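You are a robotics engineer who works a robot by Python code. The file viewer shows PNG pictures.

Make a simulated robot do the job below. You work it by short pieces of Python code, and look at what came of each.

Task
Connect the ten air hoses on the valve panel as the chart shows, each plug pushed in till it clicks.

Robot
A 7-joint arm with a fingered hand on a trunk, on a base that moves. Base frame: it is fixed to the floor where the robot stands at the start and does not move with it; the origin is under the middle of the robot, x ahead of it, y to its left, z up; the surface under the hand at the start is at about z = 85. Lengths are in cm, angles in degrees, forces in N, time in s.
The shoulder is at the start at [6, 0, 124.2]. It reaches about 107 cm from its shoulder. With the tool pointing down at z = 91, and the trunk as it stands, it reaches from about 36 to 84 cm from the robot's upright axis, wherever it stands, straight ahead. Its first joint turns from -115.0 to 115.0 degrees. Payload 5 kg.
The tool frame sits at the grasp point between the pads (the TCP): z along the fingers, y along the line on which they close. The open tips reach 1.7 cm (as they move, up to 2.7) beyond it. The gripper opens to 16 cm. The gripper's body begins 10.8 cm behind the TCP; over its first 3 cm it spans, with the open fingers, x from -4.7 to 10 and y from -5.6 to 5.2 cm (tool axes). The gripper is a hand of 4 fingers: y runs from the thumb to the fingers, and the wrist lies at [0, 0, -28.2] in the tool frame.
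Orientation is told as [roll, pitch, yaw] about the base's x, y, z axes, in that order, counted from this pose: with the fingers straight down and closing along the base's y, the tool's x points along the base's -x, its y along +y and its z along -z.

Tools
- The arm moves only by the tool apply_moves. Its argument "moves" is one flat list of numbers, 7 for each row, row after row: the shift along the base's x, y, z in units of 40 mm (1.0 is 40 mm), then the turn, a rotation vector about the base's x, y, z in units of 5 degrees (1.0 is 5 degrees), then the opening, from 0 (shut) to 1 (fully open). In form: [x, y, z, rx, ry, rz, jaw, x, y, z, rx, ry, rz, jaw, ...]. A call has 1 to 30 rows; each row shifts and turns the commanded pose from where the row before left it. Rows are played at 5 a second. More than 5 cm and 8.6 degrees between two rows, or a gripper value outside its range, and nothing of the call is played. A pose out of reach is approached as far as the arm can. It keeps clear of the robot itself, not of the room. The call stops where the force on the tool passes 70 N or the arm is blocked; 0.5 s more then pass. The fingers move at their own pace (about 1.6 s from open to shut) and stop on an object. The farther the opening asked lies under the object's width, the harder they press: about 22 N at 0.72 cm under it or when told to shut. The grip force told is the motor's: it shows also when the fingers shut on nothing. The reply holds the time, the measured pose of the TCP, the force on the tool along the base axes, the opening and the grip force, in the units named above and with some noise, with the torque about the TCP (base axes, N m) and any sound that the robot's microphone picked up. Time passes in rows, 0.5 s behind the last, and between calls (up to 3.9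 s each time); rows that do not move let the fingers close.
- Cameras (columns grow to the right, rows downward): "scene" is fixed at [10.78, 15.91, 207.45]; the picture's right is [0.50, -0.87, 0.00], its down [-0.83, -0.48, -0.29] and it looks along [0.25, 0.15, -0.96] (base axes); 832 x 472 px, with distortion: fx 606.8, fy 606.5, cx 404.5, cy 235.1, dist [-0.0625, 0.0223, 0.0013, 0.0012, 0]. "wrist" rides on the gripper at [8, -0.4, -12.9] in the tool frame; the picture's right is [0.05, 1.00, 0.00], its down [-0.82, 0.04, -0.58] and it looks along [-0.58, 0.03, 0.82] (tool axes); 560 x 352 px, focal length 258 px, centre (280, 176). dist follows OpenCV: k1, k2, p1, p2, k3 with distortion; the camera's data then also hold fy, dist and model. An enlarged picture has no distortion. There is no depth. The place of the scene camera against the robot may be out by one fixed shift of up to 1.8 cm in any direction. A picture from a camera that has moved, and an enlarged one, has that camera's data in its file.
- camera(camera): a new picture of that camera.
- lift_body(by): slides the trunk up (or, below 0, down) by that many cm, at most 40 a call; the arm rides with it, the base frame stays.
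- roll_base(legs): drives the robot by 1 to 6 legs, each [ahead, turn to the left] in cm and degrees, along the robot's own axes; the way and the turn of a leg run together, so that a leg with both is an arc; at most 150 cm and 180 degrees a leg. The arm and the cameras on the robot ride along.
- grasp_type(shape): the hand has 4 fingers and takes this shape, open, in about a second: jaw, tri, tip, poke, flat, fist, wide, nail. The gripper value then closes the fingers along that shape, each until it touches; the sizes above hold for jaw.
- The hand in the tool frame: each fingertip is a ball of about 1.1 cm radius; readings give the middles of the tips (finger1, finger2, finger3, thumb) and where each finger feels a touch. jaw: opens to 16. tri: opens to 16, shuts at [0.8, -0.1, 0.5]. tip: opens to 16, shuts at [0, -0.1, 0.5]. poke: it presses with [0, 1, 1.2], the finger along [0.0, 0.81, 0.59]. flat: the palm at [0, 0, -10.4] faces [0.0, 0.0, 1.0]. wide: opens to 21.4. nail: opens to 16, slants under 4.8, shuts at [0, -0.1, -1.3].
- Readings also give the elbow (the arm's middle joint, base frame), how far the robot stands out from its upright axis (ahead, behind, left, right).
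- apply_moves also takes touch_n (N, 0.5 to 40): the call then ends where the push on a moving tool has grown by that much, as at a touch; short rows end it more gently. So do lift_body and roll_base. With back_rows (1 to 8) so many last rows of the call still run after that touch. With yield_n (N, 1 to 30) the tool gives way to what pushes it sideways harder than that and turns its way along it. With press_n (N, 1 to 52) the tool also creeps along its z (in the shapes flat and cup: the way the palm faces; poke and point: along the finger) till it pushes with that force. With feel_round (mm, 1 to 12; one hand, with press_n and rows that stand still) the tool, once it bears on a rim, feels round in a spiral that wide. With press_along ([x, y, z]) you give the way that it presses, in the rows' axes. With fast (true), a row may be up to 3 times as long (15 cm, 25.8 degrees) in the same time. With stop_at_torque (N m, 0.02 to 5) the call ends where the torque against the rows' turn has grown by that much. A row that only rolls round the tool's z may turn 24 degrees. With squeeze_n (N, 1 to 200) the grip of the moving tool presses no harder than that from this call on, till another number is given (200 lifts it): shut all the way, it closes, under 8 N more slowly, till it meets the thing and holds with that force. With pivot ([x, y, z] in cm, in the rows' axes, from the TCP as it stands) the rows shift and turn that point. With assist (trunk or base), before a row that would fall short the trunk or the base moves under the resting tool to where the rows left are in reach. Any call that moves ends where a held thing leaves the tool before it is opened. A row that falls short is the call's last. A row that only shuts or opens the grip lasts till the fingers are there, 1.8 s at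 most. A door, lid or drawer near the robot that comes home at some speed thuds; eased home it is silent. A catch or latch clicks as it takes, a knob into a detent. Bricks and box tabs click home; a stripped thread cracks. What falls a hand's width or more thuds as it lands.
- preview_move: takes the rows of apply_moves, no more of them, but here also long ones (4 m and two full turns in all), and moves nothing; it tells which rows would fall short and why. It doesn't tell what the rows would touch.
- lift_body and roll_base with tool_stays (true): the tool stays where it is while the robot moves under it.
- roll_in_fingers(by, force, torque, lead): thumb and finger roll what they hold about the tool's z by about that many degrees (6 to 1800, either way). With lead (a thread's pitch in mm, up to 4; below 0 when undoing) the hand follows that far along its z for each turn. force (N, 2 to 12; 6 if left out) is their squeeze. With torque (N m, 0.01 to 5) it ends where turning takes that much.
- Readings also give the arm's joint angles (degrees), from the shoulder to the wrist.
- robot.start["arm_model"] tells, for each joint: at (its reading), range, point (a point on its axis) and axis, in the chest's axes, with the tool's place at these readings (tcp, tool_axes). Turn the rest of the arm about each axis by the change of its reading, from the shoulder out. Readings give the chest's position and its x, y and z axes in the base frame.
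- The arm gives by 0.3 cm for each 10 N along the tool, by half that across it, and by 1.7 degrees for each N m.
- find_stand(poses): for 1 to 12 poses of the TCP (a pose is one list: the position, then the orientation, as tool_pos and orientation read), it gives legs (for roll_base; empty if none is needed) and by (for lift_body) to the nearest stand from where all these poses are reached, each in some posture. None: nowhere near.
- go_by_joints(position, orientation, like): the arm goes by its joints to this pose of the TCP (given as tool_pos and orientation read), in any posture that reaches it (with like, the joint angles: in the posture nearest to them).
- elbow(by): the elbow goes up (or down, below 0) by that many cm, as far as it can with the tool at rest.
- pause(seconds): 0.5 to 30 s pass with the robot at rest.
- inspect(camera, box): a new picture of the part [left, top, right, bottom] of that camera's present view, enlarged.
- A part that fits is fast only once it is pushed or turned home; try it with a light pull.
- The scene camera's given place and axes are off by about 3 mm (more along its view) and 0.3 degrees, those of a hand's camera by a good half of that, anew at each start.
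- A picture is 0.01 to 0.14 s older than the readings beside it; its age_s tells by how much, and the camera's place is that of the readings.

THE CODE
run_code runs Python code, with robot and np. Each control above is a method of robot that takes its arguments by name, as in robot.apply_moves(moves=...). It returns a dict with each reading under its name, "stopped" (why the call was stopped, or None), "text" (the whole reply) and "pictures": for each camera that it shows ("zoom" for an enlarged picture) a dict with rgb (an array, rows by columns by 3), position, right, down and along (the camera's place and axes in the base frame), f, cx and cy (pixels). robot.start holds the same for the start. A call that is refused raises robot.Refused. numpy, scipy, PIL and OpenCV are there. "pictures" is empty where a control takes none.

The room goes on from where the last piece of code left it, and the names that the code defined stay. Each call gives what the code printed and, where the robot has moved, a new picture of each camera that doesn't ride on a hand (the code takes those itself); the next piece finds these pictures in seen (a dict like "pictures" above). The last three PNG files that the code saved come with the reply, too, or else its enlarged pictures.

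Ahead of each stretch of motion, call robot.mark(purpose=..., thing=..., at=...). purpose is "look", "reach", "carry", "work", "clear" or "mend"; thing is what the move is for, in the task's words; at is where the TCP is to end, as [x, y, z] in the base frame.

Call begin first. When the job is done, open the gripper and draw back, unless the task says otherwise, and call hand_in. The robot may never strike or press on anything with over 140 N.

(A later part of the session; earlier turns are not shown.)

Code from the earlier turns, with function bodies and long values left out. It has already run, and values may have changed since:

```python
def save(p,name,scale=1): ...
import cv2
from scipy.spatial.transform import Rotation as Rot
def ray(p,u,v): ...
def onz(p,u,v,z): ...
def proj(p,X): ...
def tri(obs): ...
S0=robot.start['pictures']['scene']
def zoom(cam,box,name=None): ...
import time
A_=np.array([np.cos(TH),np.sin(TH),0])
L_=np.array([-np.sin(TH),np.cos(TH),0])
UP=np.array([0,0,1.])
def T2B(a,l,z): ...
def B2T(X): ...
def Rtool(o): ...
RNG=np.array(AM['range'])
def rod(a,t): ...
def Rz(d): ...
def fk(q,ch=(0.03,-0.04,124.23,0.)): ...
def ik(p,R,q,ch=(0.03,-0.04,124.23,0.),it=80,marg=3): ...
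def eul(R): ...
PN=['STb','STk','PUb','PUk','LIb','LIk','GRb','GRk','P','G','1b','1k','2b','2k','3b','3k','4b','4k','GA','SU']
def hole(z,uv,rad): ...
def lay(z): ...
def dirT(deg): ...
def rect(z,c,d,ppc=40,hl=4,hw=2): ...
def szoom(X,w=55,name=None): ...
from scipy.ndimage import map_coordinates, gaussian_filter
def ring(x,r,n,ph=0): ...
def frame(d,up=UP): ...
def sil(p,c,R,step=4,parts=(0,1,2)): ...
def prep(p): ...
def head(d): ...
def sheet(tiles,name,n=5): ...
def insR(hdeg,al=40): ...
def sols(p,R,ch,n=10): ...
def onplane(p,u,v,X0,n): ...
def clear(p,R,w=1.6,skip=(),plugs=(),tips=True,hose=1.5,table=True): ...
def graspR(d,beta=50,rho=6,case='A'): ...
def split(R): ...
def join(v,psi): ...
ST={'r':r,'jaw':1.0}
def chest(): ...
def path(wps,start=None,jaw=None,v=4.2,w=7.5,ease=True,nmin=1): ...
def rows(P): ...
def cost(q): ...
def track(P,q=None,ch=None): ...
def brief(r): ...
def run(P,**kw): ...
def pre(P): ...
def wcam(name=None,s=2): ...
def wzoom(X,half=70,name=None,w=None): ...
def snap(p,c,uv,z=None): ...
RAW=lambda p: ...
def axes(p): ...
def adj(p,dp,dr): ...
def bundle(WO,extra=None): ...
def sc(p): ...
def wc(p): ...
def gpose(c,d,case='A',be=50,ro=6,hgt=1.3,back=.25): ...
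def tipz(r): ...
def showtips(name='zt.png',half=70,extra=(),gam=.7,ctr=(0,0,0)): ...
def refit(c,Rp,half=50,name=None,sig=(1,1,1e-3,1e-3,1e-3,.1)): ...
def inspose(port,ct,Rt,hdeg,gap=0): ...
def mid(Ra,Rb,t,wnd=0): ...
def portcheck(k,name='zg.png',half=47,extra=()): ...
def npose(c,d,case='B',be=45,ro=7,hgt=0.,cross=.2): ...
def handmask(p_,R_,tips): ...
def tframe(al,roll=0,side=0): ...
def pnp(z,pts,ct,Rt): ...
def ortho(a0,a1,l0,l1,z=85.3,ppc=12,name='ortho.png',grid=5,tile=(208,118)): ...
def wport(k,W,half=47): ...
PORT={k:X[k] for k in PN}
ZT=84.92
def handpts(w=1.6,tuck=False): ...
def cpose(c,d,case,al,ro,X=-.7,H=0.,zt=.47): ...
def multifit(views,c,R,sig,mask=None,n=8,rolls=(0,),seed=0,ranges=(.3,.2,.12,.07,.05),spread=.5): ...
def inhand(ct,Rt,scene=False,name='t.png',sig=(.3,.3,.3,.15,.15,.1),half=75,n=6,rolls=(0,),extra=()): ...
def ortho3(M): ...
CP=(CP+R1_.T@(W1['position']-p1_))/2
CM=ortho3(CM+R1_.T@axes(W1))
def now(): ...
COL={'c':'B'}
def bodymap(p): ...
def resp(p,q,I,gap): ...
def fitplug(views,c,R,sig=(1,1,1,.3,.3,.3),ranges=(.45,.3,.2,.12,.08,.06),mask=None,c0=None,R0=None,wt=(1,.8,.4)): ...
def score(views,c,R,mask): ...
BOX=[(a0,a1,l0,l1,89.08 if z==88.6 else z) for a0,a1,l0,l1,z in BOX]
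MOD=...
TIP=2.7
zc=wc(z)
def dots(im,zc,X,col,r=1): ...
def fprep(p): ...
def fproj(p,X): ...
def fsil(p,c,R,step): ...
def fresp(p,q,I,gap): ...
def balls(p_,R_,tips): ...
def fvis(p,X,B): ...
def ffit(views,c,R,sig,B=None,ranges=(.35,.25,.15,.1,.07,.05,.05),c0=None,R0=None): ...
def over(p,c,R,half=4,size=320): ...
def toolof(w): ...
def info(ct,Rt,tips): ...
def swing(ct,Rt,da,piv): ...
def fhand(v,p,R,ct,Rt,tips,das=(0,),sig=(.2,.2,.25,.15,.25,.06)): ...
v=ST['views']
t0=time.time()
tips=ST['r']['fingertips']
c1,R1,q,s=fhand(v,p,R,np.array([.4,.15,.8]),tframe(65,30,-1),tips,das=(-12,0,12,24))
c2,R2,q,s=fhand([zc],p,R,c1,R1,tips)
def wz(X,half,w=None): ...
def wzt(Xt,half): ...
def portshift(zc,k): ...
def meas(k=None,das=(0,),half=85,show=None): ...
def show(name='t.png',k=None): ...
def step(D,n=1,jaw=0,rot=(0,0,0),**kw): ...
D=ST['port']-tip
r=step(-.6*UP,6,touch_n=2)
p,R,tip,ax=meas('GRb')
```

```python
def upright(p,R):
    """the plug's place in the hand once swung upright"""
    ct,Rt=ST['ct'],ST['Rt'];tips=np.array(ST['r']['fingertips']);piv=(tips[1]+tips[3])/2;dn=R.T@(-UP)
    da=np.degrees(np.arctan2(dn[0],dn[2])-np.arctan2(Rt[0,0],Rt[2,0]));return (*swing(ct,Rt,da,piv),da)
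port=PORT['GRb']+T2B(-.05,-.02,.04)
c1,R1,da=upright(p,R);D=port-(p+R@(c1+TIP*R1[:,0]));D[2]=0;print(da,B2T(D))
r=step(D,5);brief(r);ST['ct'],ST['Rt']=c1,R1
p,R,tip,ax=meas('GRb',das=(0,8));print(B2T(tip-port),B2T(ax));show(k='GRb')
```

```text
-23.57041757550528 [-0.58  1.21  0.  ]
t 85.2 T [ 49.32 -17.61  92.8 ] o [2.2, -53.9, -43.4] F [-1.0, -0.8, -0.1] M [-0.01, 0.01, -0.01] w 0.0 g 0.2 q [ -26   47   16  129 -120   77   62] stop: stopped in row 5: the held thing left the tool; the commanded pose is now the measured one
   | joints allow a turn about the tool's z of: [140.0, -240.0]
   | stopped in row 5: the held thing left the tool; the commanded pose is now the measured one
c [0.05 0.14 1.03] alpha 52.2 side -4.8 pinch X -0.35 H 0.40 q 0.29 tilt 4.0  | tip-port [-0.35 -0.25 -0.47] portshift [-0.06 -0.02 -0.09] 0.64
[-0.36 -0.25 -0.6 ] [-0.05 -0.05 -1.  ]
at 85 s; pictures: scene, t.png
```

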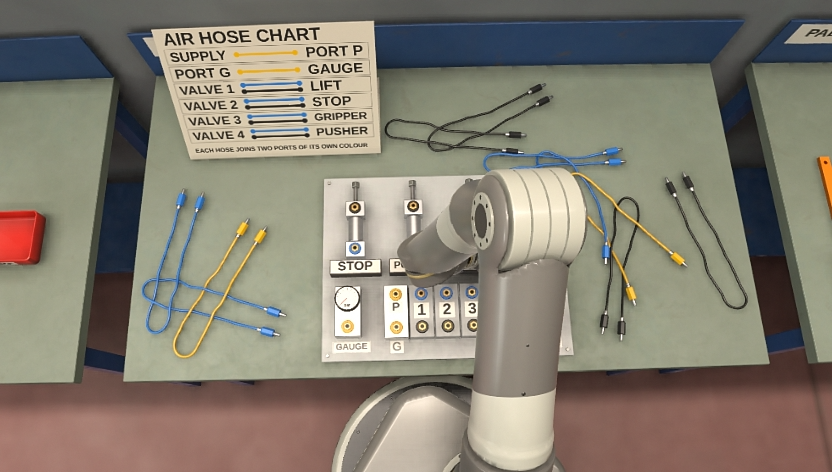

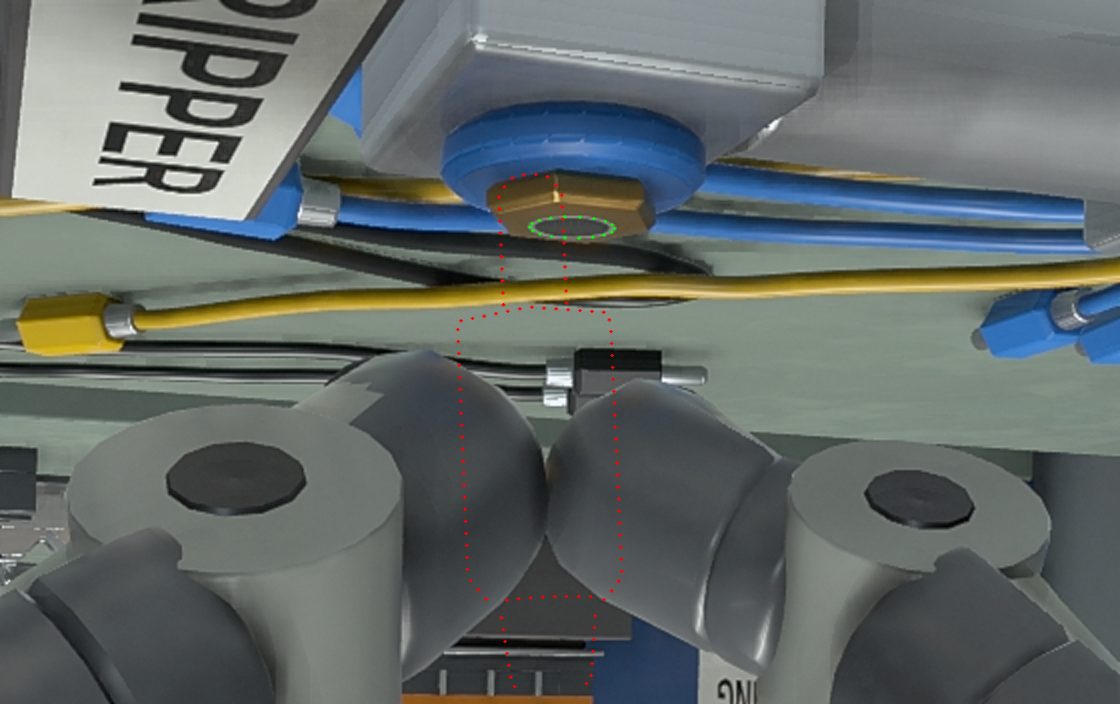

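```python
w=wcam('w.png');ortho(26,92,-66,8,ppc=15)
SHAPE='nail';DONE={k:1 for k in PN}
print('plate edges',B2T(onz(sc(S0),574,356,86)),B2T(onz(sc(S0),322,362,86)))
for nm,l,dr in (('R',-25.15+.6,180),('L',24.9-.6,0)):
  for be in (45,52):
    row=[]
    for a in range(30,67,2):
        pg,Rg=cpose(T2B(a,l,86.7),dirT(dr),'A',90-be,14,X=-.5,H=.12,zt=-1.3);H=handpts(2.0);cl=[c_ for c_ in clear(pg,Rg,2.0) if abs(c_[2][0])>=2 or c_[1] not in('table','box0')]
        row.append('%d:%s'%(a,cl[0][:2] if cl else 'ok'))
    print(nm,be,' '.join(row))
DONE={}
```

```text
plate edges [ 27.72 -25.28  86.  ] [27.56 24.8  86.  ]
R 45 30:(-1.5, 'SU') 32:(-1.4, 'box5') 34:(-1.4, 'box5') 36:(-1.4, 'box5') 38:(-1.4, 'box5') 40:(-1.2, 'box2') 42:(-1.4, 'GRb') 44:(-1.2, 'box21') 46:(-1.4, 'GRb') 48:(-1.4, 'GRb') 50:(-1.2, 'box22') 52:(-1.4, 'GRk') 54:(-0.9, 'GRk') 56:(-1.4, 'GRk') 58:(-1.2, 'box24') 60:(-0.4, 'box24') 62:(-0.2, 'box25') 64:(-0.2, 'box25') 66:(0.9, 'box25')
R 52 30:(-1.5, 'SU') 32:(-1.4, 'box5') 34:(-1.4, 'box5') 36:(-1.4, 'box5') 38:(-1.4, 'box5') 40:(-1.3, 'box21') 42:(-1.4, 'GRb') 44:(-1.2, 'box21') 46:(-1.4, 'GRb') 48:(-1.2, 'GRb') 50:(-1.2, 'box22') 52:(-1.3, 'GRk') 54:(-1.3, 'GRk') 56:(-1.4, 'GRk') 58:(-1.2, 'box24') 60:(-0.3, 'box24') 62:(-0.3, 'box25') 64:(-0.3, 'box25') 66:(1.0, 'box25')
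L 45 30:(1.6, 'G') 32:(-0.2, 'box3') 34:(-1.2, 'box3') 36:(-1.3, 'GA') 38:(-1.5, 'GA') 40:(-1.3, 'box4') 42:(-1.4, 'GA') 44:(-1.4, 'box4') 46:(-1.4, 'box4') 48:(-1.4, 'box4') 50:(-1.4, 'box4') 52:(-1.4, 'STb') 54:(-1.4, 'STb') 56:(-1.0, 'STb') 58:(-1.4, 'STb') 60:(-1.2, 'box9') 62:(-1.4, 'STk') 64:(-0.8, 'STk') 66:(-1.4, 'STk')
L 52 30:(1.8, 'box3') 32:(-0.2, 'box3') 34:(-1.2, 'box3') 36:(-1.3, 'GA') 38:(-1.4, 'GA') 40:(-1.4, 'GA') 42:(-1.4, 'box4') 44:(-1.4, 'box4') 46:(-1.4, 'box4') 48:(-1.4, 'box4') 50:(-1.4, 'box4') 52:(-1.3, 'box6') 54:(-1.4, 'STb') 56:(-1.0, 'box7') 58:(-1.4, 'STb') 60:(-1.2, 'box9') 62:(-1.4, 'STk') 64:(-1.1, 'STk') 66:(-1.4, 'STk')
at 85 s; pictures: w.png, ortho.png
```

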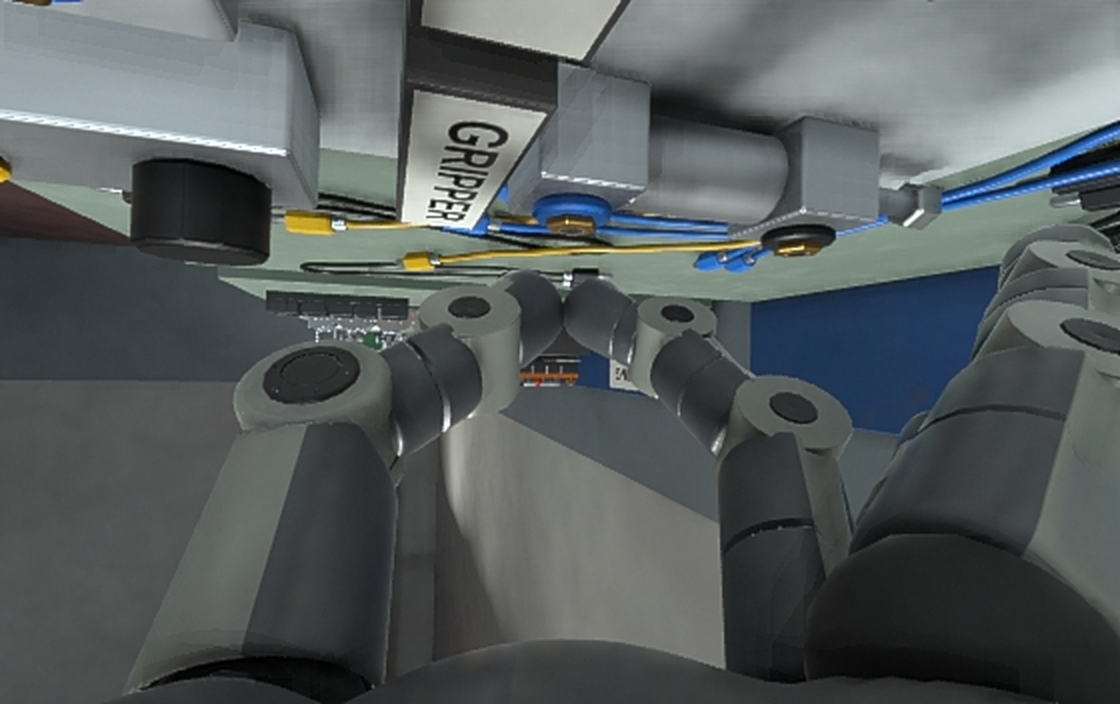

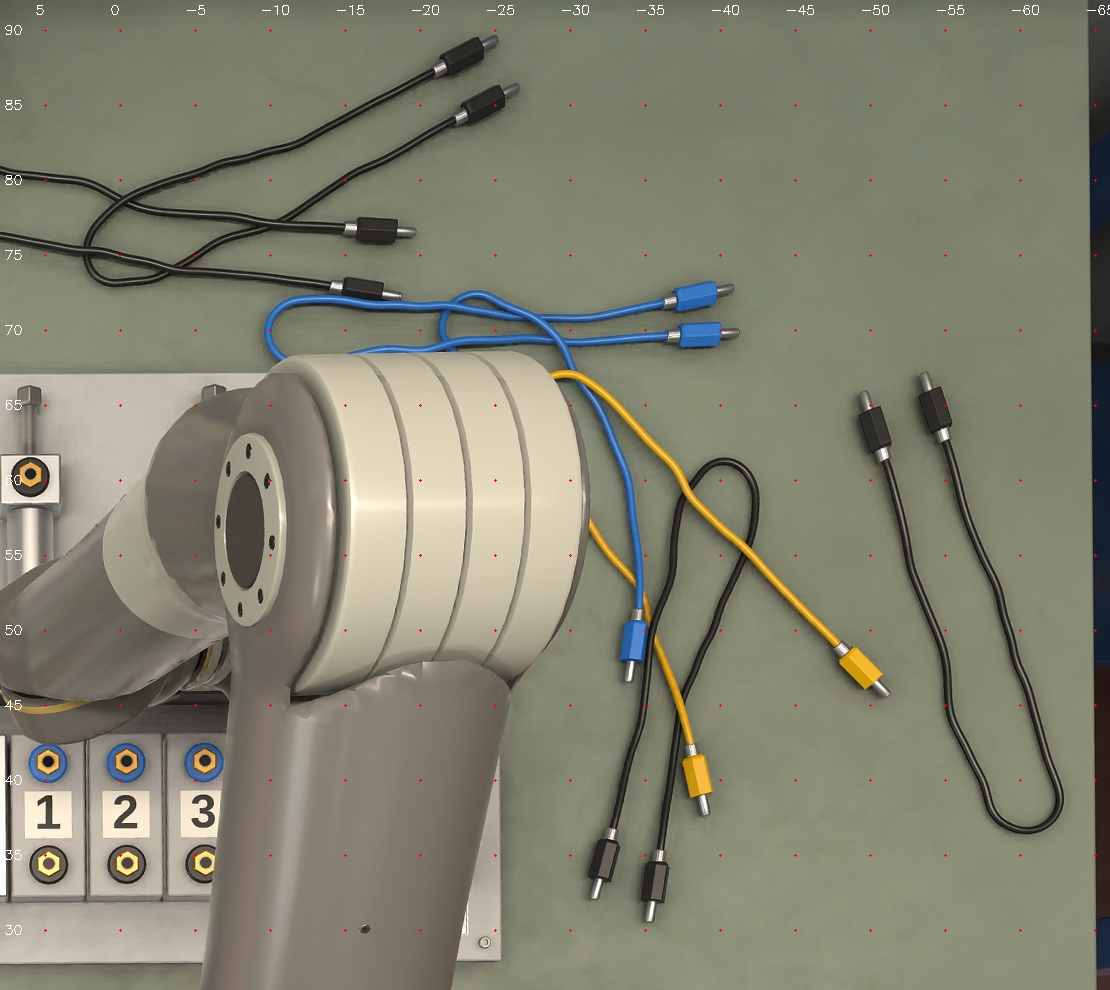

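```python
def idealhand(al,case='A',X=-.65):
    s=1 if case=='A' else -1;Rt=tframe(s*al,30);piv=np.array([0,-.15,-1.3 if SHAPE=='nail' else .47]);return piv-X*Rt[:,0],Rt
def inspose(port,ct,Rt,hdeg,gap=0):
    d=Rt[:,0];ht=-(UP-d*(UP@d));ht/=np.linalg.norm(ht)
    h=dirT(hdeg);R=np.c_[-UP,h,np.cross(-UP,h)]@np.c_[d,ht,np.cross(d,ht)].T
    return PORT[port]+gap*UP-R@(ct+TIP*d),R
def okset(k,ct,Rt,hs=range(-180,180,10),mg=.2):
    o=[]
    for hd in hs:
        pi,Ri=inspose(k,ct,Rt,hd,-1.4)
        a=clear(pi,Ri,1.8,skip=[k],hose=1.0)[0][0];b=clear(pi+1.0*UP,Ri,1.0,skip=[k],hose=1.0)[0][0]
        w=B2T(pi-28.2*Ri[:,2]);rad=np.hypot(w[0]-5.1,w[1]+3.1)
        if min(a,b)>mg and rad>27: o.append(hd)
    s=[];
    for x in o:
        if s and x-s[-1][1]<=10: s[-1][1]=x
        else: s.append([x,x])
    return ' '.join('%d..%d'%tuple(t) for t in s)
order=['GRb','3b','LIb','1b','PUb','4b','STb','2b','SU','P','G','GA','STk','2k','PUk','4k','LIk','1k','GRk','3k']
for SHAPE,case,al in (('nail','A',35),('nail','B',40),('tip','A',35)):
    print(SHAPE,case,al);DONE={};ct,Rt=idealhand(al,case)
    for k in order: print('  ',k,okset(k,ct,Rt));DONE[k]=1
DONE={};SHAPE='tip'
```

```text
nail A 35
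   GRb -120..-120 -60..60 110..120 140..150
   3b -100..-90 100..100
   LIb -50..-50 40..60 110..120 140..150
   1b -110..-90 60..60
   PUb 40..60 110..120 140..150
   4b -100..-90 -70..-70
   STb -180..-150 -80..-80 40..60 110..170
   2b -110..-90
   SU -150..-120 -40..50
   P -120..-90
   G -40..-30
   GA 130..170
   STk -180..-150 -60..-60 130..170
   2k 
   PUk -60..-60 -40..-30 60..90 130..130
   4k -120..-110
   LIk -60..-60 -40..-30 10..90 130..130
   1k 
   GRk -60..90 130..130
   3k 
nail B 40
   GRb -180..-110 -60..-40 140..170
   3b -60..-60 100..100
   LIb -110..-110 -60..-40
   1b -100..-100 90..100
   PUb -120..-110 -60..-40
   4b 100..100 120..120
   STb -120..-110 -60..-20 20..60
   2b 90..100
   SU -150..-120 30..40
   P 70..70 90..100
   G 110..140
   GA -40..-40 -10..30 130..140
   STk -150..-130 -50..-50
   2k 
   PUk -150..-130 -90..-30
   4k 
   LIk -150..-130 -90..-30 60..60
   1k 130..130
   GRk -180..-130 -90..-30 60..60 160..170
   3k 
tip A 35
   GRb -180..-120 -70..170
   3b -130..-40 0..60 80..120
   LIb -180..-150 -60..-50 20..170
   1b -120..-50 0..0 40..70 90..140
   PUb -180..-170 -150..-140 -50..-50 20..170
   4b -140..-40
   STb -180..-140 -80..-50 20..170
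   2b -120..-50 120..120
   SU -150..90
   P -110..-50 70..70
   G -90..-90 -40..-30 90..100
   GA -90..-50 30..30 70..80 100..170
   STk -180..-140 -90..-90 -60..-60 120..170
   2k -100..-90 -40..-30
   PUk -150..-140 -90..-90 -60..-60 -40..0 70..130
   4k -120..-90 40..40
   LIk -150..-140 -90..-90 -60..-60 -40..130
   1k -90..-90
   GRk -150..-140 -90..-90 -60..130
   3k -110..-90
at 85 s; pictures: none, as the robot has not moved
```

```python
SHAPE='tip'
p,R=now();cg=T2B(50.5,-23.5,86.7);pg,Rg=cpose(cg,dirT(180),'A',45,14,X=-.5,H=.15)
P=path([(p+4*UP,mid(R,Rg,.05),.1),(pg+7*UP,Rg,.2)])
print(len(P),pre(P),min(clear(a,b,2)[0] for a,b,j in P[1:]))
robot.mark(purpose='mend',thing='blue hose plug',at=(pg+7*UP).tolist())
r=run(P);w=wcam('w.png');ortho(22,92,-66,0,ppc=13)
```

```text
20 every row is in reach (1.8, 'box19', [3, 12, -1])
t 89.5 T [ 51.27 -23.56  94.33] o [19.5, 43.5, 44.9] F [0.7, -0.2, -0.1] M [-0.01, 0.01, -0.03] w 2.9 g 0.0 q [   2   71   24   60  -68  126 -149] stop: None
   | joints allow a turn about the tool's z of: [360.0, -20.0]
at 89 s; pictures: scene, w.png, ortho.png
```

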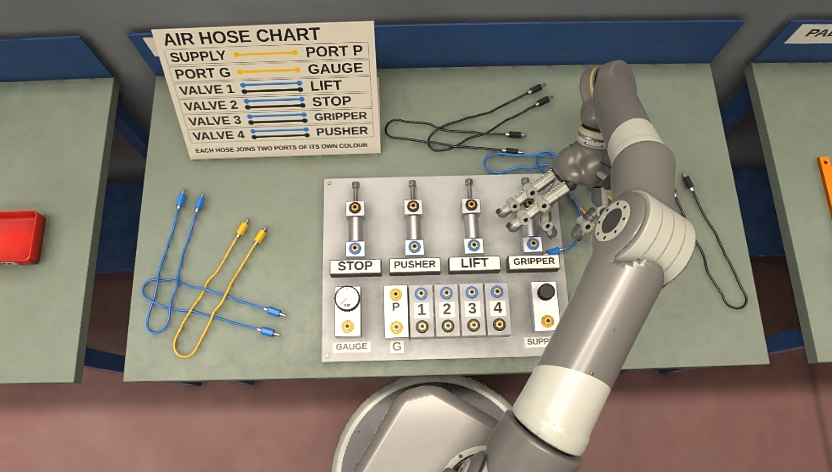

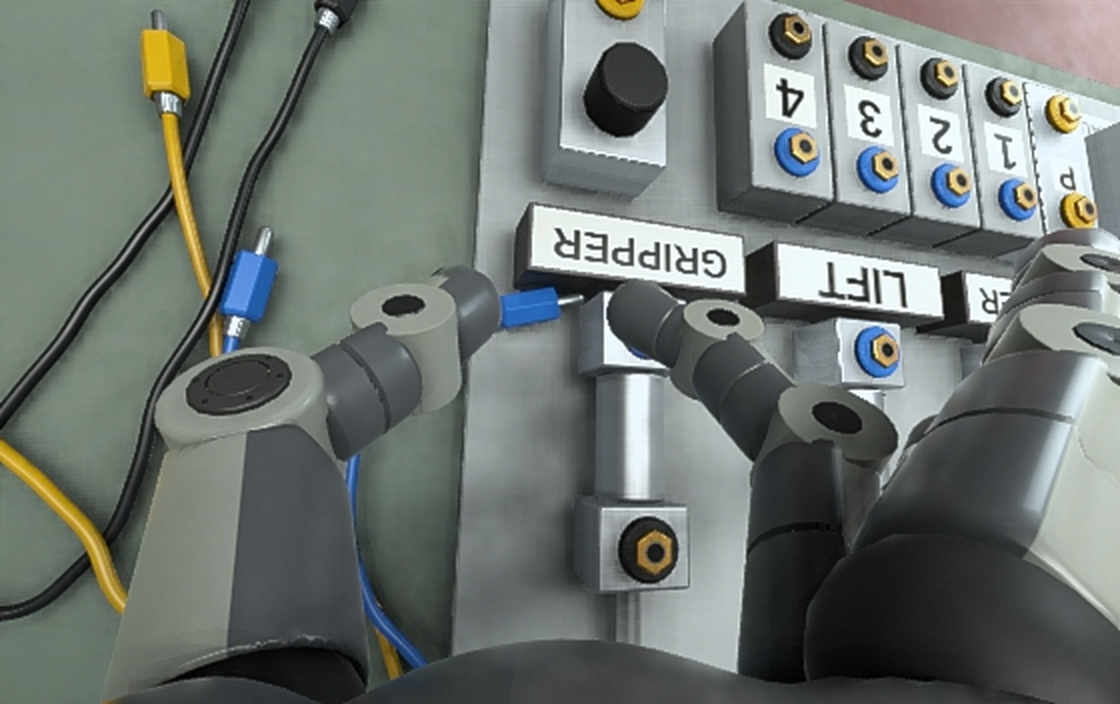

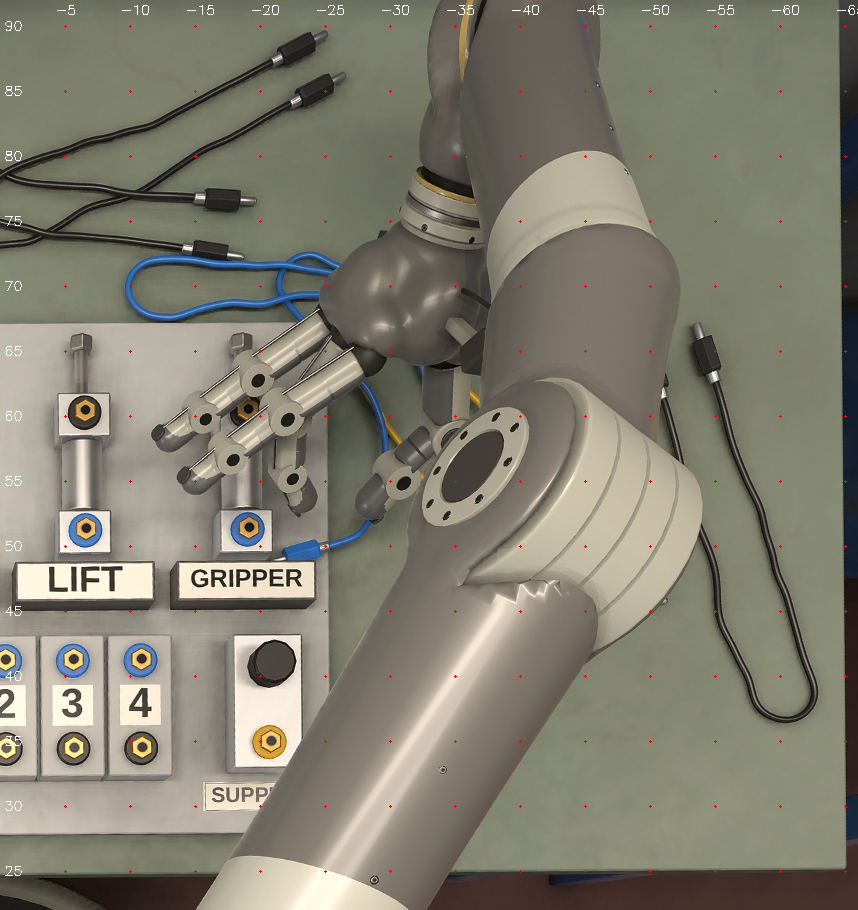

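```python
BOX[0]=(27.65,67.15,-25.25,24.85,86.0)
SHAPE='tip';DONE={k:1 for k in PN if k[:2]!='GR'}
def cl2(pg,Rg,w,**kw):
    H=handpts(w);out=[]
    X=pg+H[:,:3]@Rg.T;T=np.c_[X@A_,X@L_,X[:,2]];rr=H[:,3]
    for j,(a0,a1,l0,l1,z) in enumerate(BOX+[(25.05,95,-64.5,65.2,ZT)]):
        d=np.linalg.norm(np.c_[np.maximum(0,np.maximum(a0-T[:,0],T[:,0]-a1)),np.maximum(0,np.maximum(l0-T[:,1],T[:,1]-l1)),np.maximum(0,T[:,2]-z)],axis=1)-rr
        i=d.argmin();out.append((round(float(d[i]),1),'b%d'%j if j<len(BOX) else 'T',H[i,:3].round().astype(int).tolist()))
    out+=[o for o in clear(pg,Rg,w,table=False,**kw) if not o[1].startswith('box')]
    return sorted(out)
for be in (35,45,52):
  for ro in (15,21):
    row=[]
    for a in (49,50,51,52,53,54,56,60,62,64):
        pg,Rg=cpose(T2B(a,-25.25+.65,86.7),dirT(180),'A',90-be,ro,X=-.6,H=.2 if ro<20 else .36,zt=.47);c_=[o for o in cl2(pg,Rg,1.9) if o[1] not in('b0','T') or abs(o[2][0])>1]
        row.append('%d:%s %s'%(a,c_[0][0],c_[0][1]))
    print(be,ro,' | '.join(row),[o for o in cl2(pg,Rg,1.5) if o[1] in('b0','T')])
DONE={}
for nm,uv in dict(l=(200,379),m=(300,376),r=(650,367),rr=(760,364)).items(): 
    z=szoom(onz(sc(S0),*uv,ZT),55);X0=onz(sc(S0),*uv,ZT);t=np.linspace(-2,2,161);q=proj(z,X0+t[:,None]*A_);g=map_coordinates(z['rgb'][...,1].astype(float)-z['rgb'][...,0],[q[:,1],q[:,0]],order=1);v=map_coordinates(z['rgb'][...,1].astype(float),[q[:,1],q[:,0]],order=1)
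    print(nm,B2T(X0),'edge at',B2T(X0)[0]+t[np.argmax(gaussian_filter(v,1)[2:]-gaussian_filter(v,1)[:-2])+1])
```

```text
35 15 49:-0.2 b22 | 50:-0.2 b22 | 51:0.3 b22 | 52:0.5 b23 | 53:0.5 b23 | 54:0.3 b24 | 56:-0.2 b24 | 60:0.5 b24 | 62:1.2 b25 | 64:1.3 b25 [(-0.1, 'T', [-1, -2, 2]), (0.0, 'b0', [0, -2, 0])]
35 21 49:0.4 b21 | 50:0.4 b22 | 51:0.6 b22 | 52:1.1 b23 | 53:1.1 b23 | 54:0.7 b24 | 56:0.4 b24 | 60:0.8 b24 | 62:1.8 b25 | 64:1.8 b25 [(-0.1, 'T', [-1, -2, 2]), (-0.0, 'b0', [0, -2, 0])]
45 15 49:-0.4 b22 | 50:-0.3 b22 | 51:0.3 b23 | 52:0.3 b23 | 53:0.3 b23 | 54:-0.0 b24 | 56:-0.4 b24 | 60:0.6 b24 | 62:1.0 b25 | 64:1.2 b25 [(-0.0, 'T', [-1, -2, 2]), (0.0, 'b0', [0, -2, 0])]
45 21 49:0.2 b22 | 50:0.2 b22 | 51:0.6 b22 | 52:0.9 b23 | 53:0.9 b23 | 54:0.4 b24 | 56:0.2 b24 | 60:0.8 b24 | 62:1.6 b25 | 64:1.7 b25 [(-0.1, 'b0', [0, -2, 0]), (-0.0, 'T', [-1, -2, 2])]
52 15 49:-0.5 b22 | 50:-0.2 GRk | 51:-0.2 GRk | 52:-0.1 GRk | 53:-0.0 b24 | 54:-0.3 b24 | 56:-0.5 b24 | 60:0.7 b24 | 62:0.9 b25 | 64:1.1 b25 [(0.0, 'T', [-1, -2, 2]), (0.0, 'b0', [0, -2, 0])]
52 21 49:-0.0 b22 | 50:0.2 b22 | 51:0.5 GRk | 52:0.6 GRk | 53:0.6 b24 | 54:0.1 b24 | 56:-0.0 b24 | 60:0.8 b24 | 62:1.4 b25 | 64:1.6 b25 [(-0.1, 'b0', [0, -2, 0]), (0.0, 'T', [-1, -2, 2])]
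l [24.64 49.42 84.92] edge at 24.138874161922626
m [24.98 29.3  84.92] edge at 24.526959277043613
r [ 25.26 -40.69  84.92] edge at 24.98075690035766
rr [ 25.22 -63.32  84.92] edge at 25.140211889313782
at 89 s; pictures: 400_zoom.png, 401_zoom.png, 402_zoom.png
```

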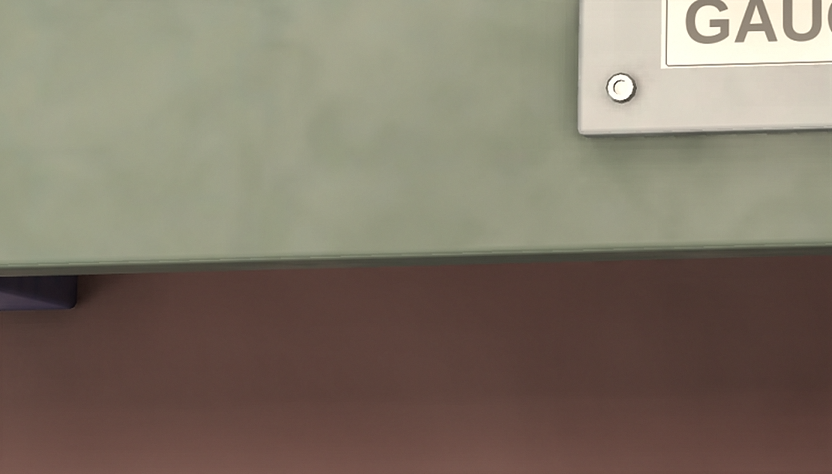

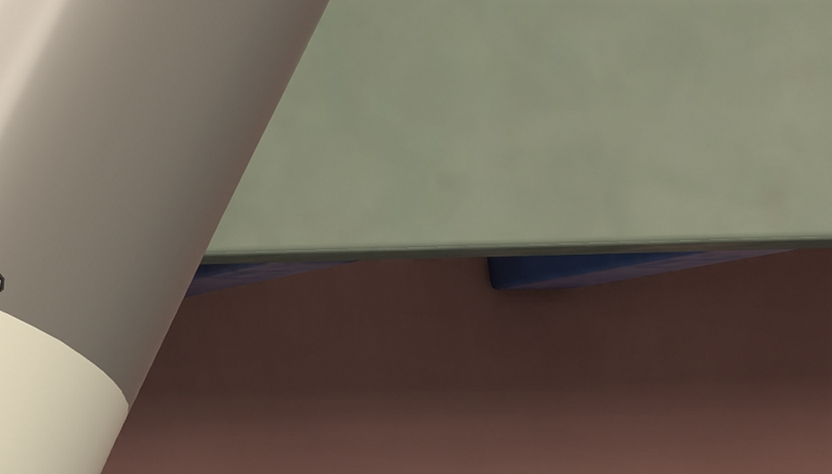

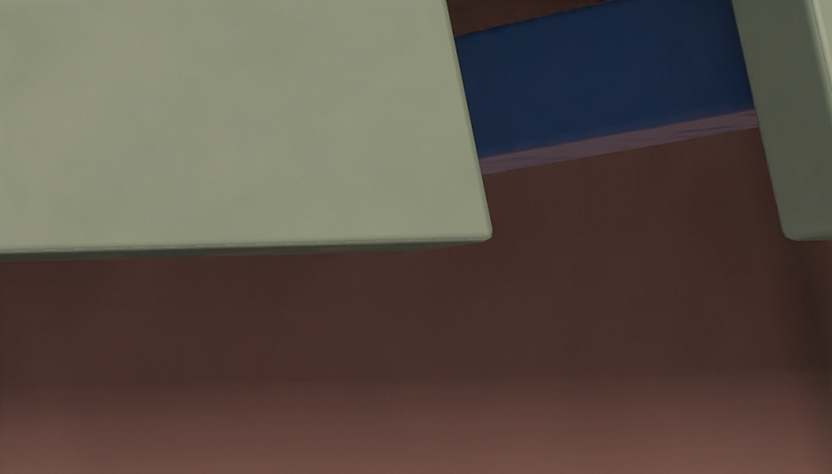

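```python
import time,inspect as ins
ortho(20,100,-66,66,ppc=11,name='ortho.png')
```

```text
at 89 s; pictures: ortho.png
```

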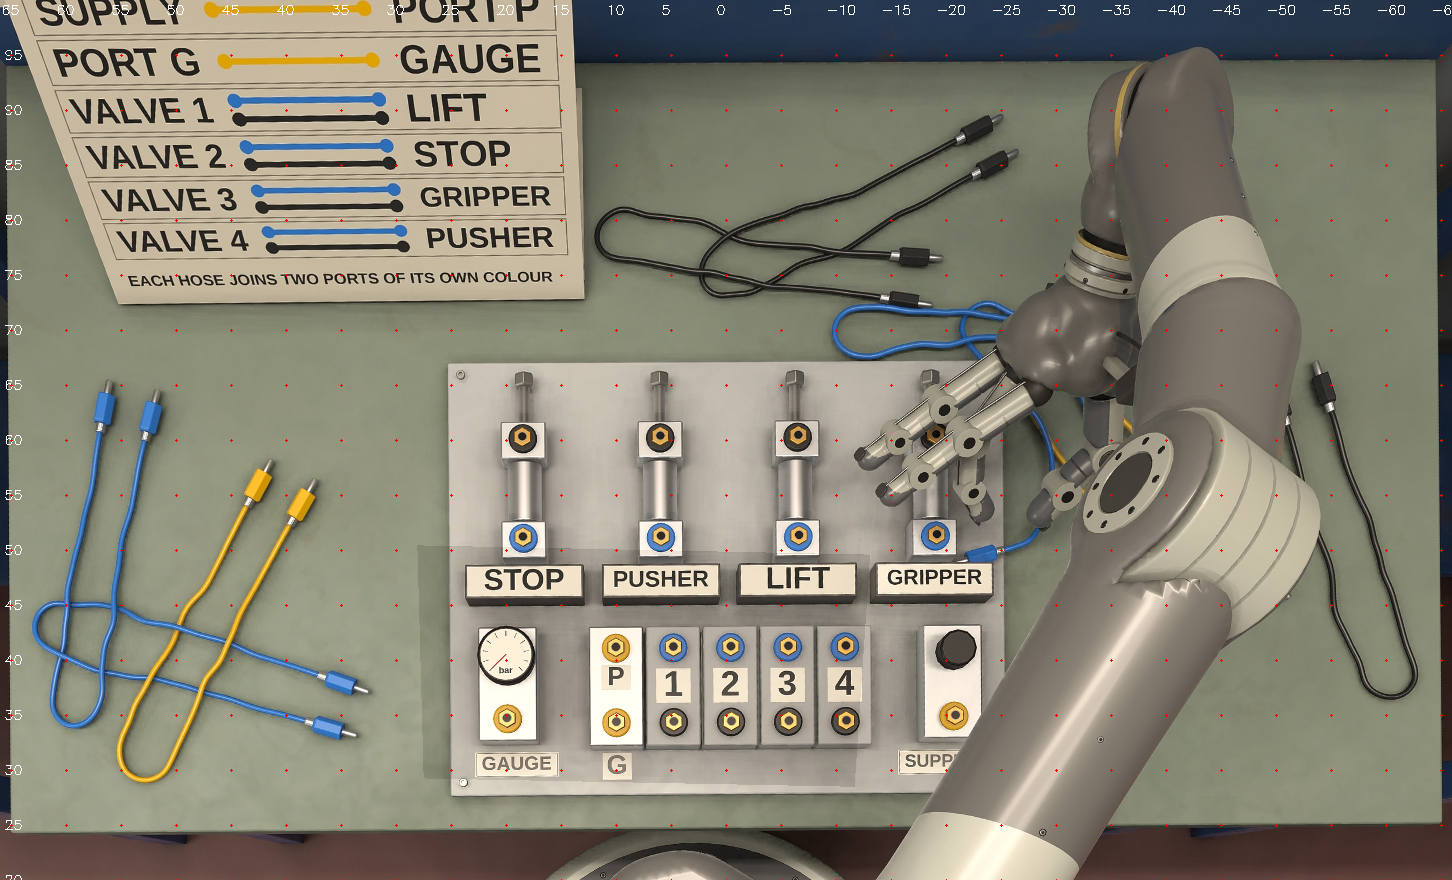

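```python
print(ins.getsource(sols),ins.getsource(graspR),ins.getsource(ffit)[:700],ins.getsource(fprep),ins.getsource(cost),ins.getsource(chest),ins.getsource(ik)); print(RNG, MOD if not hasattr(MOD,'shape') else MOD.shape)
w=wcam('w.png',2)
```

```text
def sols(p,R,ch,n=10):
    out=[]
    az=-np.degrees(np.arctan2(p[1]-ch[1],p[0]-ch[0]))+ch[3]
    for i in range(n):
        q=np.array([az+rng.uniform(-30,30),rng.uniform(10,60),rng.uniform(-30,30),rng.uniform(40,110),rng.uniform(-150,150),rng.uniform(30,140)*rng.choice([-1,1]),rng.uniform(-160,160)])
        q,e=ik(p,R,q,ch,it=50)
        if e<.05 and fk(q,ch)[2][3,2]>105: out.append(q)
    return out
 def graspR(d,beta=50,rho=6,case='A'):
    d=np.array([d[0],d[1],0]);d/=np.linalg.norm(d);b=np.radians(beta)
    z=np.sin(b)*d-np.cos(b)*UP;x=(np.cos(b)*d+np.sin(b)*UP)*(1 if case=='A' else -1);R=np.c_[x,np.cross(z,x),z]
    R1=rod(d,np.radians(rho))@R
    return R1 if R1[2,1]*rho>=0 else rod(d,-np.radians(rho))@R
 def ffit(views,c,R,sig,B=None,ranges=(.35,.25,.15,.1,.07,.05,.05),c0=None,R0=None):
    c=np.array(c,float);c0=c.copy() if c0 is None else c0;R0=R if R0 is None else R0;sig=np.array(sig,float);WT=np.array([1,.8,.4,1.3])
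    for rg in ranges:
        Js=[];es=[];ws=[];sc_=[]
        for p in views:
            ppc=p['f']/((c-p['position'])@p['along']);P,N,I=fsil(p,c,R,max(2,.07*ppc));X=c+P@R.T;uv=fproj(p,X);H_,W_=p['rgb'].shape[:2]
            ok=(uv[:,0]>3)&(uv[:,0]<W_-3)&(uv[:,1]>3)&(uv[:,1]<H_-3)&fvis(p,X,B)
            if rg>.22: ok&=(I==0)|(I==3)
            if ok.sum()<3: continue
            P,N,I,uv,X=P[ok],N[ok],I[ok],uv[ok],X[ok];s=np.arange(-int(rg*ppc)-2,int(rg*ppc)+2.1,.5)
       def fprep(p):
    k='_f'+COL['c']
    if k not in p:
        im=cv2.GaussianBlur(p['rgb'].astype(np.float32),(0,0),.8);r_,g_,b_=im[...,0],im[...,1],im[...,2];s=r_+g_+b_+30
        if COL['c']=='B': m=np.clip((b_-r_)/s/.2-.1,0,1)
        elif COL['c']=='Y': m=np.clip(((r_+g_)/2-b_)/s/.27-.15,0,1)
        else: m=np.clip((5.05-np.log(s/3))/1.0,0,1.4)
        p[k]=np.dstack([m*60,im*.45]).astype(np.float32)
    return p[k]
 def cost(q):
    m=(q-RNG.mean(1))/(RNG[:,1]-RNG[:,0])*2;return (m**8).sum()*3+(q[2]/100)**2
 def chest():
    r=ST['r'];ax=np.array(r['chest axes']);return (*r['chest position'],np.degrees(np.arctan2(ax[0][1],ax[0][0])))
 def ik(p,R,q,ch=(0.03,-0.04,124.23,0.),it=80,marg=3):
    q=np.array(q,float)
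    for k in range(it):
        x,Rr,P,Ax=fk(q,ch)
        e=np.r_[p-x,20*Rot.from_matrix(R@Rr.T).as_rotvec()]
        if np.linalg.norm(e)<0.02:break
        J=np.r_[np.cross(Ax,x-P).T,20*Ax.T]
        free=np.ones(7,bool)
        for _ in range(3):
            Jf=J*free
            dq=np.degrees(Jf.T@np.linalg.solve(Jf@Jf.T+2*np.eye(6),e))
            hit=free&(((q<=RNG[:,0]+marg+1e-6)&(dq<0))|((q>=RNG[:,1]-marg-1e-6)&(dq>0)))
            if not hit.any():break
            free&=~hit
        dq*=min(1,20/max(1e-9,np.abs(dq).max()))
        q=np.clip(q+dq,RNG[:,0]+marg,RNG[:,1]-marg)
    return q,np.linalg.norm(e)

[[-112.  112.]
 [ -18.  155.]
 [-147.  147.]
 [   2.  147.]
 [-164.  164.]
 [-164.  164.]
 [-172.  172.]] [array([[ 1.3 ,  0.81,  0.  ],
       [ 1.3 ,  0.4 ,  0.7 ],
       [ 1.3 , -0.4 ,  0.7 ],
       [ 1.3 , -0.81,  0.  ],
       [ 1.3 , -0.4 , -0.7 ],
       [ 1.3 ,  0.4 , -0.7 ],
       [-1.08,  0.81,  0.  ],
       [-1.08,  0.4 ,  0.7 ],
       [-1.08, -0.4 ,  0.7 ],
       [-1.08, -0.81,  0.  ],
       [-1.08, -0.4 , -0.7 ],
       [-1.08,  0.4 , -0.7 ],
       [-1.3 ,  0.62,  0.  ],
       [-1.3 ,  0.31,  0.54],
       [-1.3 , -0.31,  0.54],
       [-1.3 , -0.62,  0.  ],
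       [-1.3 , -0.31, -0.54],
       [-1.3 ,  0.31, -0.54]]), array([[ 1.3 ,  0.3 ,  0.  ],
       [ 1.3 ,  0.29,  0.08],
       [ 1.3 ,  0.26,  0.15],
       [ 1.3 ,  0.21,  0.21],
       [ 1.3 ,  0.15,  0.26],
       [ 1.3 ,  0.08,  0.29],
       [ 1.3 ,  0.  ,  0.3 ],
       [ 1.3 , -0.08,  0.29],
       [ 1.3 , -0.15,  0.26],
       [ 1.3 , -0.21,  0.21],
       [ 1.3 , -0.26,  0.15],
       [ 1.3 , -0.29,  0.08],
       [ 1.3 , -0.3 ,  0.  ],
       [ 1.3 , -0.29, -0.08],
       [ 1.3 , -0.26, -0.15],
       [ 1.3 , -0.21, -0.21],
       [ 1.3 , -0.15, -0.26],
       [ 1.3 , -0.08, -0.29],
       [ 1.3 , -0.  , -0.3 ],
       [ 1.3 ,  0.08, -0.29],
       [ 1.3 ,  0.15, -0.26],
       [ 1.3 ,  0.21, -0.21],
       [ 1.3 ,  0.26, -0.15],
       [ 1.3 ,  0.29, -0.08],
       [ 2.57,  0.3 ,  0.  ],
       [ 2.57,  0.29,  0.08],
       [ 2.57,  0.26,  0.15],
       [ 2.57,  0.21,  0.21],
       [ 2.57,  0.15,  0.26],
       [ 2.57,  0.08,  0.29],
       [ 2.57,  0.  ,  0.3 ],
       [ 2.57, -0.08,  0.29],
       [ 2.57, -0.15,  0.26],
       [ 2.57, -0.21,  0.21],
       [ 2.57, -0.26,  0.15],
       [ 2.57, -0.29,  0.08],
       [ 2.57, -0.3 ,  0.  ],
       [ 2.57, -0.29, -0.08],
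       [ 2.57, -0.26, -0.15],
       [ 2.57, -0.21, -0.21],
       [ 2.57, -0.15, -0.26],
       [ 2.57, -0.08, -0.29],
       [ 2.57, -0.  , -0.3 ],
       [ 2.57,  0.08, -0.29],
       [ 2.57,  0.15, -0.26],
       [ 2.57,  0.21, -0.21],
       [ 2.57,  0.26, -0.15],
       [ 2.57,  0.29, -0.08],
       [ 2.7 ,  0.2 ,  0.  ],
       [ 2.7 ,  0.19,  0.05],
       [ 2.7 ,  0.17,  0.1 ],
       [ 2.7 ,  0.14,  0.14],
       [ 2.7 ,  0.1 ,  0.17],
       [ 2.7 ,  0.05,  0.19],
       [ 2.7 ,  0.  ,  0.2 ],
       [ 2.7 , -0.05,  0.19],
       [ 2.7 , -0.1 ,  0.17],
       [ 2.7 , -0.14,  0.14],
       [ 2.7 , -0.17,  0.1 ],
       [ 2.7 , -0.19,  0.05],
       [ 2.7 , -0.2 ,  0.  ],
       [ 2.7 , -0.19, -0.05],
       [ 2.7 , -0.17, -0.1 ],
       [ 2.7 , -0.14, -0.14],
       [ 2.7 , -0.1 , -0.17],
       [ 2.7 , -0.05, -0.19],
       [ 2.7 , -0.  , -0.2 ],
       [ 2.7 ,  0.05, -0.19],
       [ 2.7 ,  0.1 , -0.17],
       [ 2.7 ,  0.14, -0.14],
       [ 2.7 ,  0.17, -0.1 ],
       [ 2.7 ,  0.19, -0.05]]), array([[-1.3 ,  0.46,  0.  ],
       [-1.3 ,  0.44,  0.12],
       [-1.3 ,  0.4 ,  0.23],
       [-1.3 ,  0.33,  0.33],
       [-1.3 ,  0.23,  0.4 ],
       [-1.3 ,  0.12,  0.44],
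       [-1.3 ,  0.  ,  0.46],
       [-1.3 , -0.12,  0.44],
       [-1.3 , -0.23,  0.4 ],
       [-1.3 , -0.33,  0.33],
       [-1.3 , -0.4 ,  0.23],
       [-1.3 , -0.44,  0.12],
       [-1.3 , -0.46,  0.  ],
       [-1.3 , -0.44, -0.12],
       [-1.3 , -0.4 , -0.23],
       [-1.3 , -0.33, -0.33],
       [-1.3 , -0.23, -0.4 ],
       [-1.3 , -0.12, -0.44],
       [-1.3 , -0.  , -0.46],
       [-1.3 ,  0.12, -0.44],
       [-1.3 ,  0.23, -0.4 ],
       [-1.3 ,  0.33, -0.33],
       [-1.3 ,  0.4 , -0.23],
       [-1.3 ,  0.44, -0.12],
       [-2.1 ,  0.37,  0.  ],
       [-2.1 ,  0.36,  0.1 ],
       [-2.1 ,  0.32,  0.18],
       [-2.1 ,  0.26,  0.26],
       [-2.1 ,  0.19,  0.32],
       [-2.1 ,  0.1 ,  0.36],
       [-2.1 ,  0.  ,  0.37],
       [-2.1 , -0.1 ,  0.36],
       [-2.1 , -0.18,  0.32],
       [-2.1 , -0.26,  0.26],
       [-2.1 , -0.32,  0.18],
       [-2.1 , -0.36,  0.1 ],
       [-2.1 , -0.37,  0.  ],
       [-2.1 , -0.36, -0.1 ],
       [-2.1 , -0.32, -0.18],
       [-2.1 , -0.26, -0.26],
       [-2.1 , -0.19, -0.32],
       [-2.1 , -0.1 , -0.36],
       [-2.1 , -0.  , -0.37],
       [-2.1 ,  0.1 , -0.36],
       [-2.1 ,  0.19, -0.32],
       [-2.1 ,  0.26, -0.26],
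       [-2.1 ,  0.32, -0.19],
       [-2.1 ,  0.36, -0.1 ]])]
at 89 s; pictures: w.png
```

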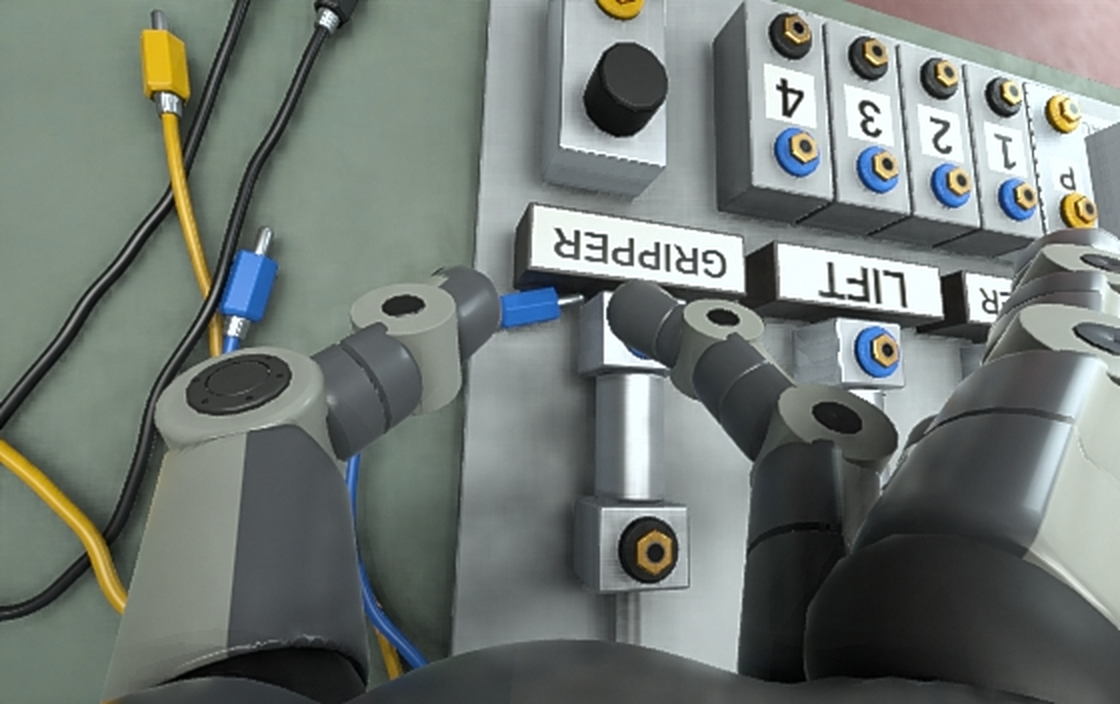

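```python
COL['c']='B'
c=T2B(49.3,-22.9,86.7);Rp=frame(dirT(105))
zs=szoom(c,40);zw=wc(wzoom(c,50));p,R=now()
c2,R2,q,s=ffit([zs,zw],c,Rp,(.5,.5,.15,.02,.05,.15),balls(p,R,ST['r']['fingertips']))
print(B2T(c2),head(R2[:,0]),R2[2,0],q,s)
sheet([over(zs,c2,R2,6,500),over(zw,c2,R2,6,500)],'t.png')
def spose(c,hd,be=50,ro=30,X=-.6,H=0.):
    """tip pinch on a plug that lies flat; ro>0: thumb low"""
    d=dirT(hd);R=graspR(d,be,ro,'A');n=np.cross(R[:,1],d);n*=np.sign(n[2])
    return c+X*d+H*n-R@np.array([0,-.15,.47]),R
ch=chest()
def marg(p,R,ch=None,n=8):
    S=sols(p,R,chest() if ch is None else ch,n)
    return max([np.minimum(q-RNG[:,0],RNG[:,1]-q).min() for q in S],default=-1)
for nm,pts,hds in [('front',[(25.4,l) for l in (-58,-50,-42,-34,-28,28,34,42,50,58)],[(90,30),(-90,-30)]),('right',[(a,-64.1) for a in (30,40,50,60,70)],[(180,30),(0,-30)]),('left',[(a,64.6) for a in (30,40,50,60)],[(0,30),(180,-30)])]:
    for hd,ro in hds:
        print(nm,hd,[(pt[1] if nm=='front' else pt[0],int(marg(*spose(T2B(*pt,85.62),hd,50,ro)))) for pt in pts])
```

```text
[ 48.96 -22.84  86.82] 105.78275554492775 -0.034668183626286354 0.6125827814569537 2.8289921283721924
front 90 [(-58, -1), (-50, 34), (-42, 55), (-34, 47), (-28, 41), (28, -1), (34, -1), (42, 6), (50, 16), (58, 27)]
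front -90 [(-58, 18), (-50, 8), (-42, -1), (-34, -1), (-28, -1), (28, 15), (34, 25), (42, 11), (50, -1), (58, -1)]
right 180 [(30, -1), (40, -1), (50, -1), (60, -1), (70, -1)]
right 0 [(30, 48), (40, 43), (50, 29), (60, -1), (70, -1)]
left 0 [(30, -1), (40, -1), (50, -1), (60, -1)]
left 180 [(30, -1), (40, -1), (50, -1), (60, -1)]
at 89 s; pictures: t.png
```

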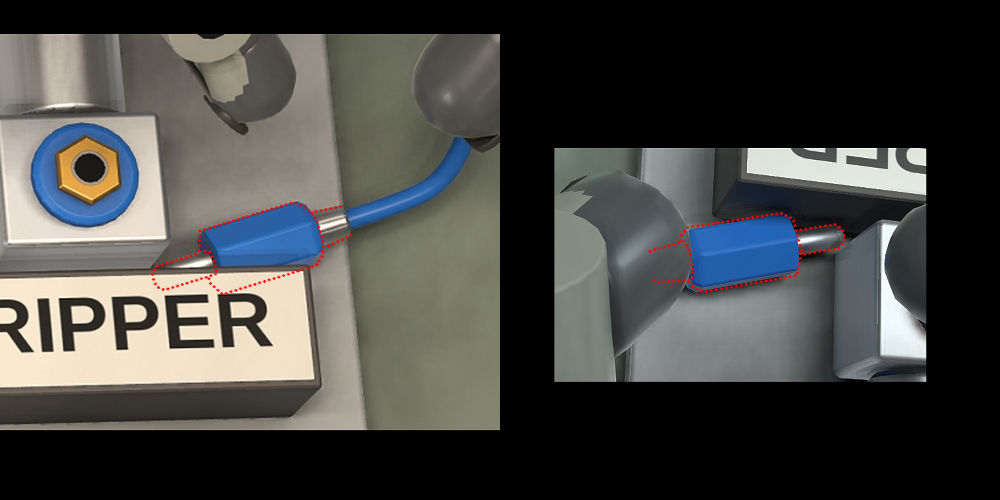

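```python
Hp=T2B(50.05,-26.7,86.65)
pg,Rg=spose(Hp,102,45,6,0,0)
print(cl2(pg,Rg,1.8)[:4],cl2(pg,Rg,.4)[:4])
P=path([(pg+2.2*UP-.8*dirT(102),Rg,.15)])
print(len(P),[cl2(p,R,2.9)[0] for p,R,j in P[::3]],track(P)[1:],pre(P))
```

```text
[(-0.0, 'T', [-1, -2, 2]), (0.2, 'b0', [0, 2, 1]), (2.3, 'b21', [1, -2, 2]), (3.1, 'b24', [3, 12, -1])] [(-0.4, 'T', [-3, 10, 0]), (0.3, 'b0', [1, -2, 2]), (1.5, 'b24', [3, 10, 0]), (2.2, 'b21', [1, -2, 2])]
13 [(3.7, 'GRb', [-1, 3, 2]), (3.0, 'b22', [-1, 3, 2]), (2.1, 'GRk', [-3, 12, -1]), (3.0, 'b0', [-1, 3, 2]), (2.1, 'T', [-1, -3, 2])] (np.float64(0.018945357653216328), array([ 93.46,  81.83, 122.06,  59.05,  98.16,  40.52,  28.09])) every row is in reach
at 89 s; pictures: scene
```

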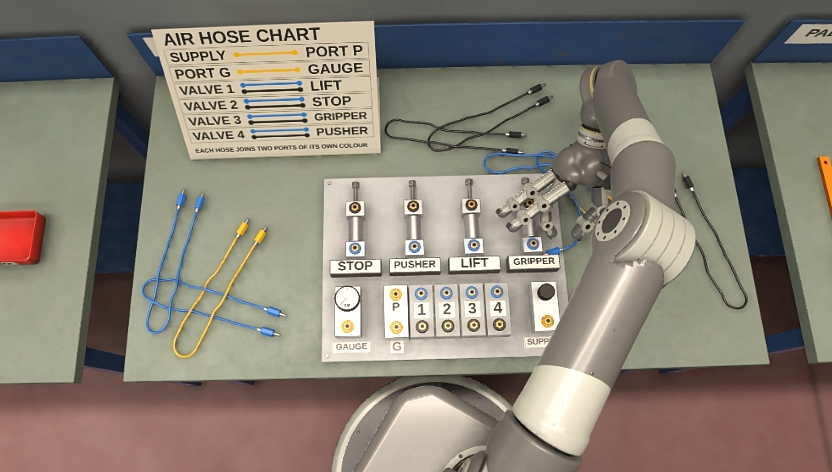

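```python
robot.mark(purpose='reach',thing='blue hose',at=pg.tolist())
r=run(P)
zw=wc(wzoom(Hp,70));zs2=zs
def dd(z,pts,k=1.5):
    im=cv2.resize(z['rgb'],None,fx=k,fy=k,interpolation=cv2.INTER_CUBIC)
    for X in pts: cv2.circle(im,tuple((k*proj(z,X)).astype(int)),3,(255,0,0),-1)
    return im
a=dd(zw,[Hp,c2-2.1*R2[:,0]]);b=dd(zs,[Hp,c2-2.1*R2[:,0]],1)
save(np.hstack([a[:472],b[:472]]),'t.png');print(a.shape,b.shape)
```

```text
t 92.2 T [ 50.27 -27.69  89.19] o [8.2, 44.7, -40.7] F [-0.5, 0.0, 0.0] M [-0.01, 0.04, 0.01] w 2.52 g 0.1 q [ 30  70  31  75 -26  89 -82] stop: None
   | joints allow a turn about the tool's z of: [340.0, -110.0]
(528, 840, 3) (474, 832, 3)
at 92 s; pictures: scene, t.png
```

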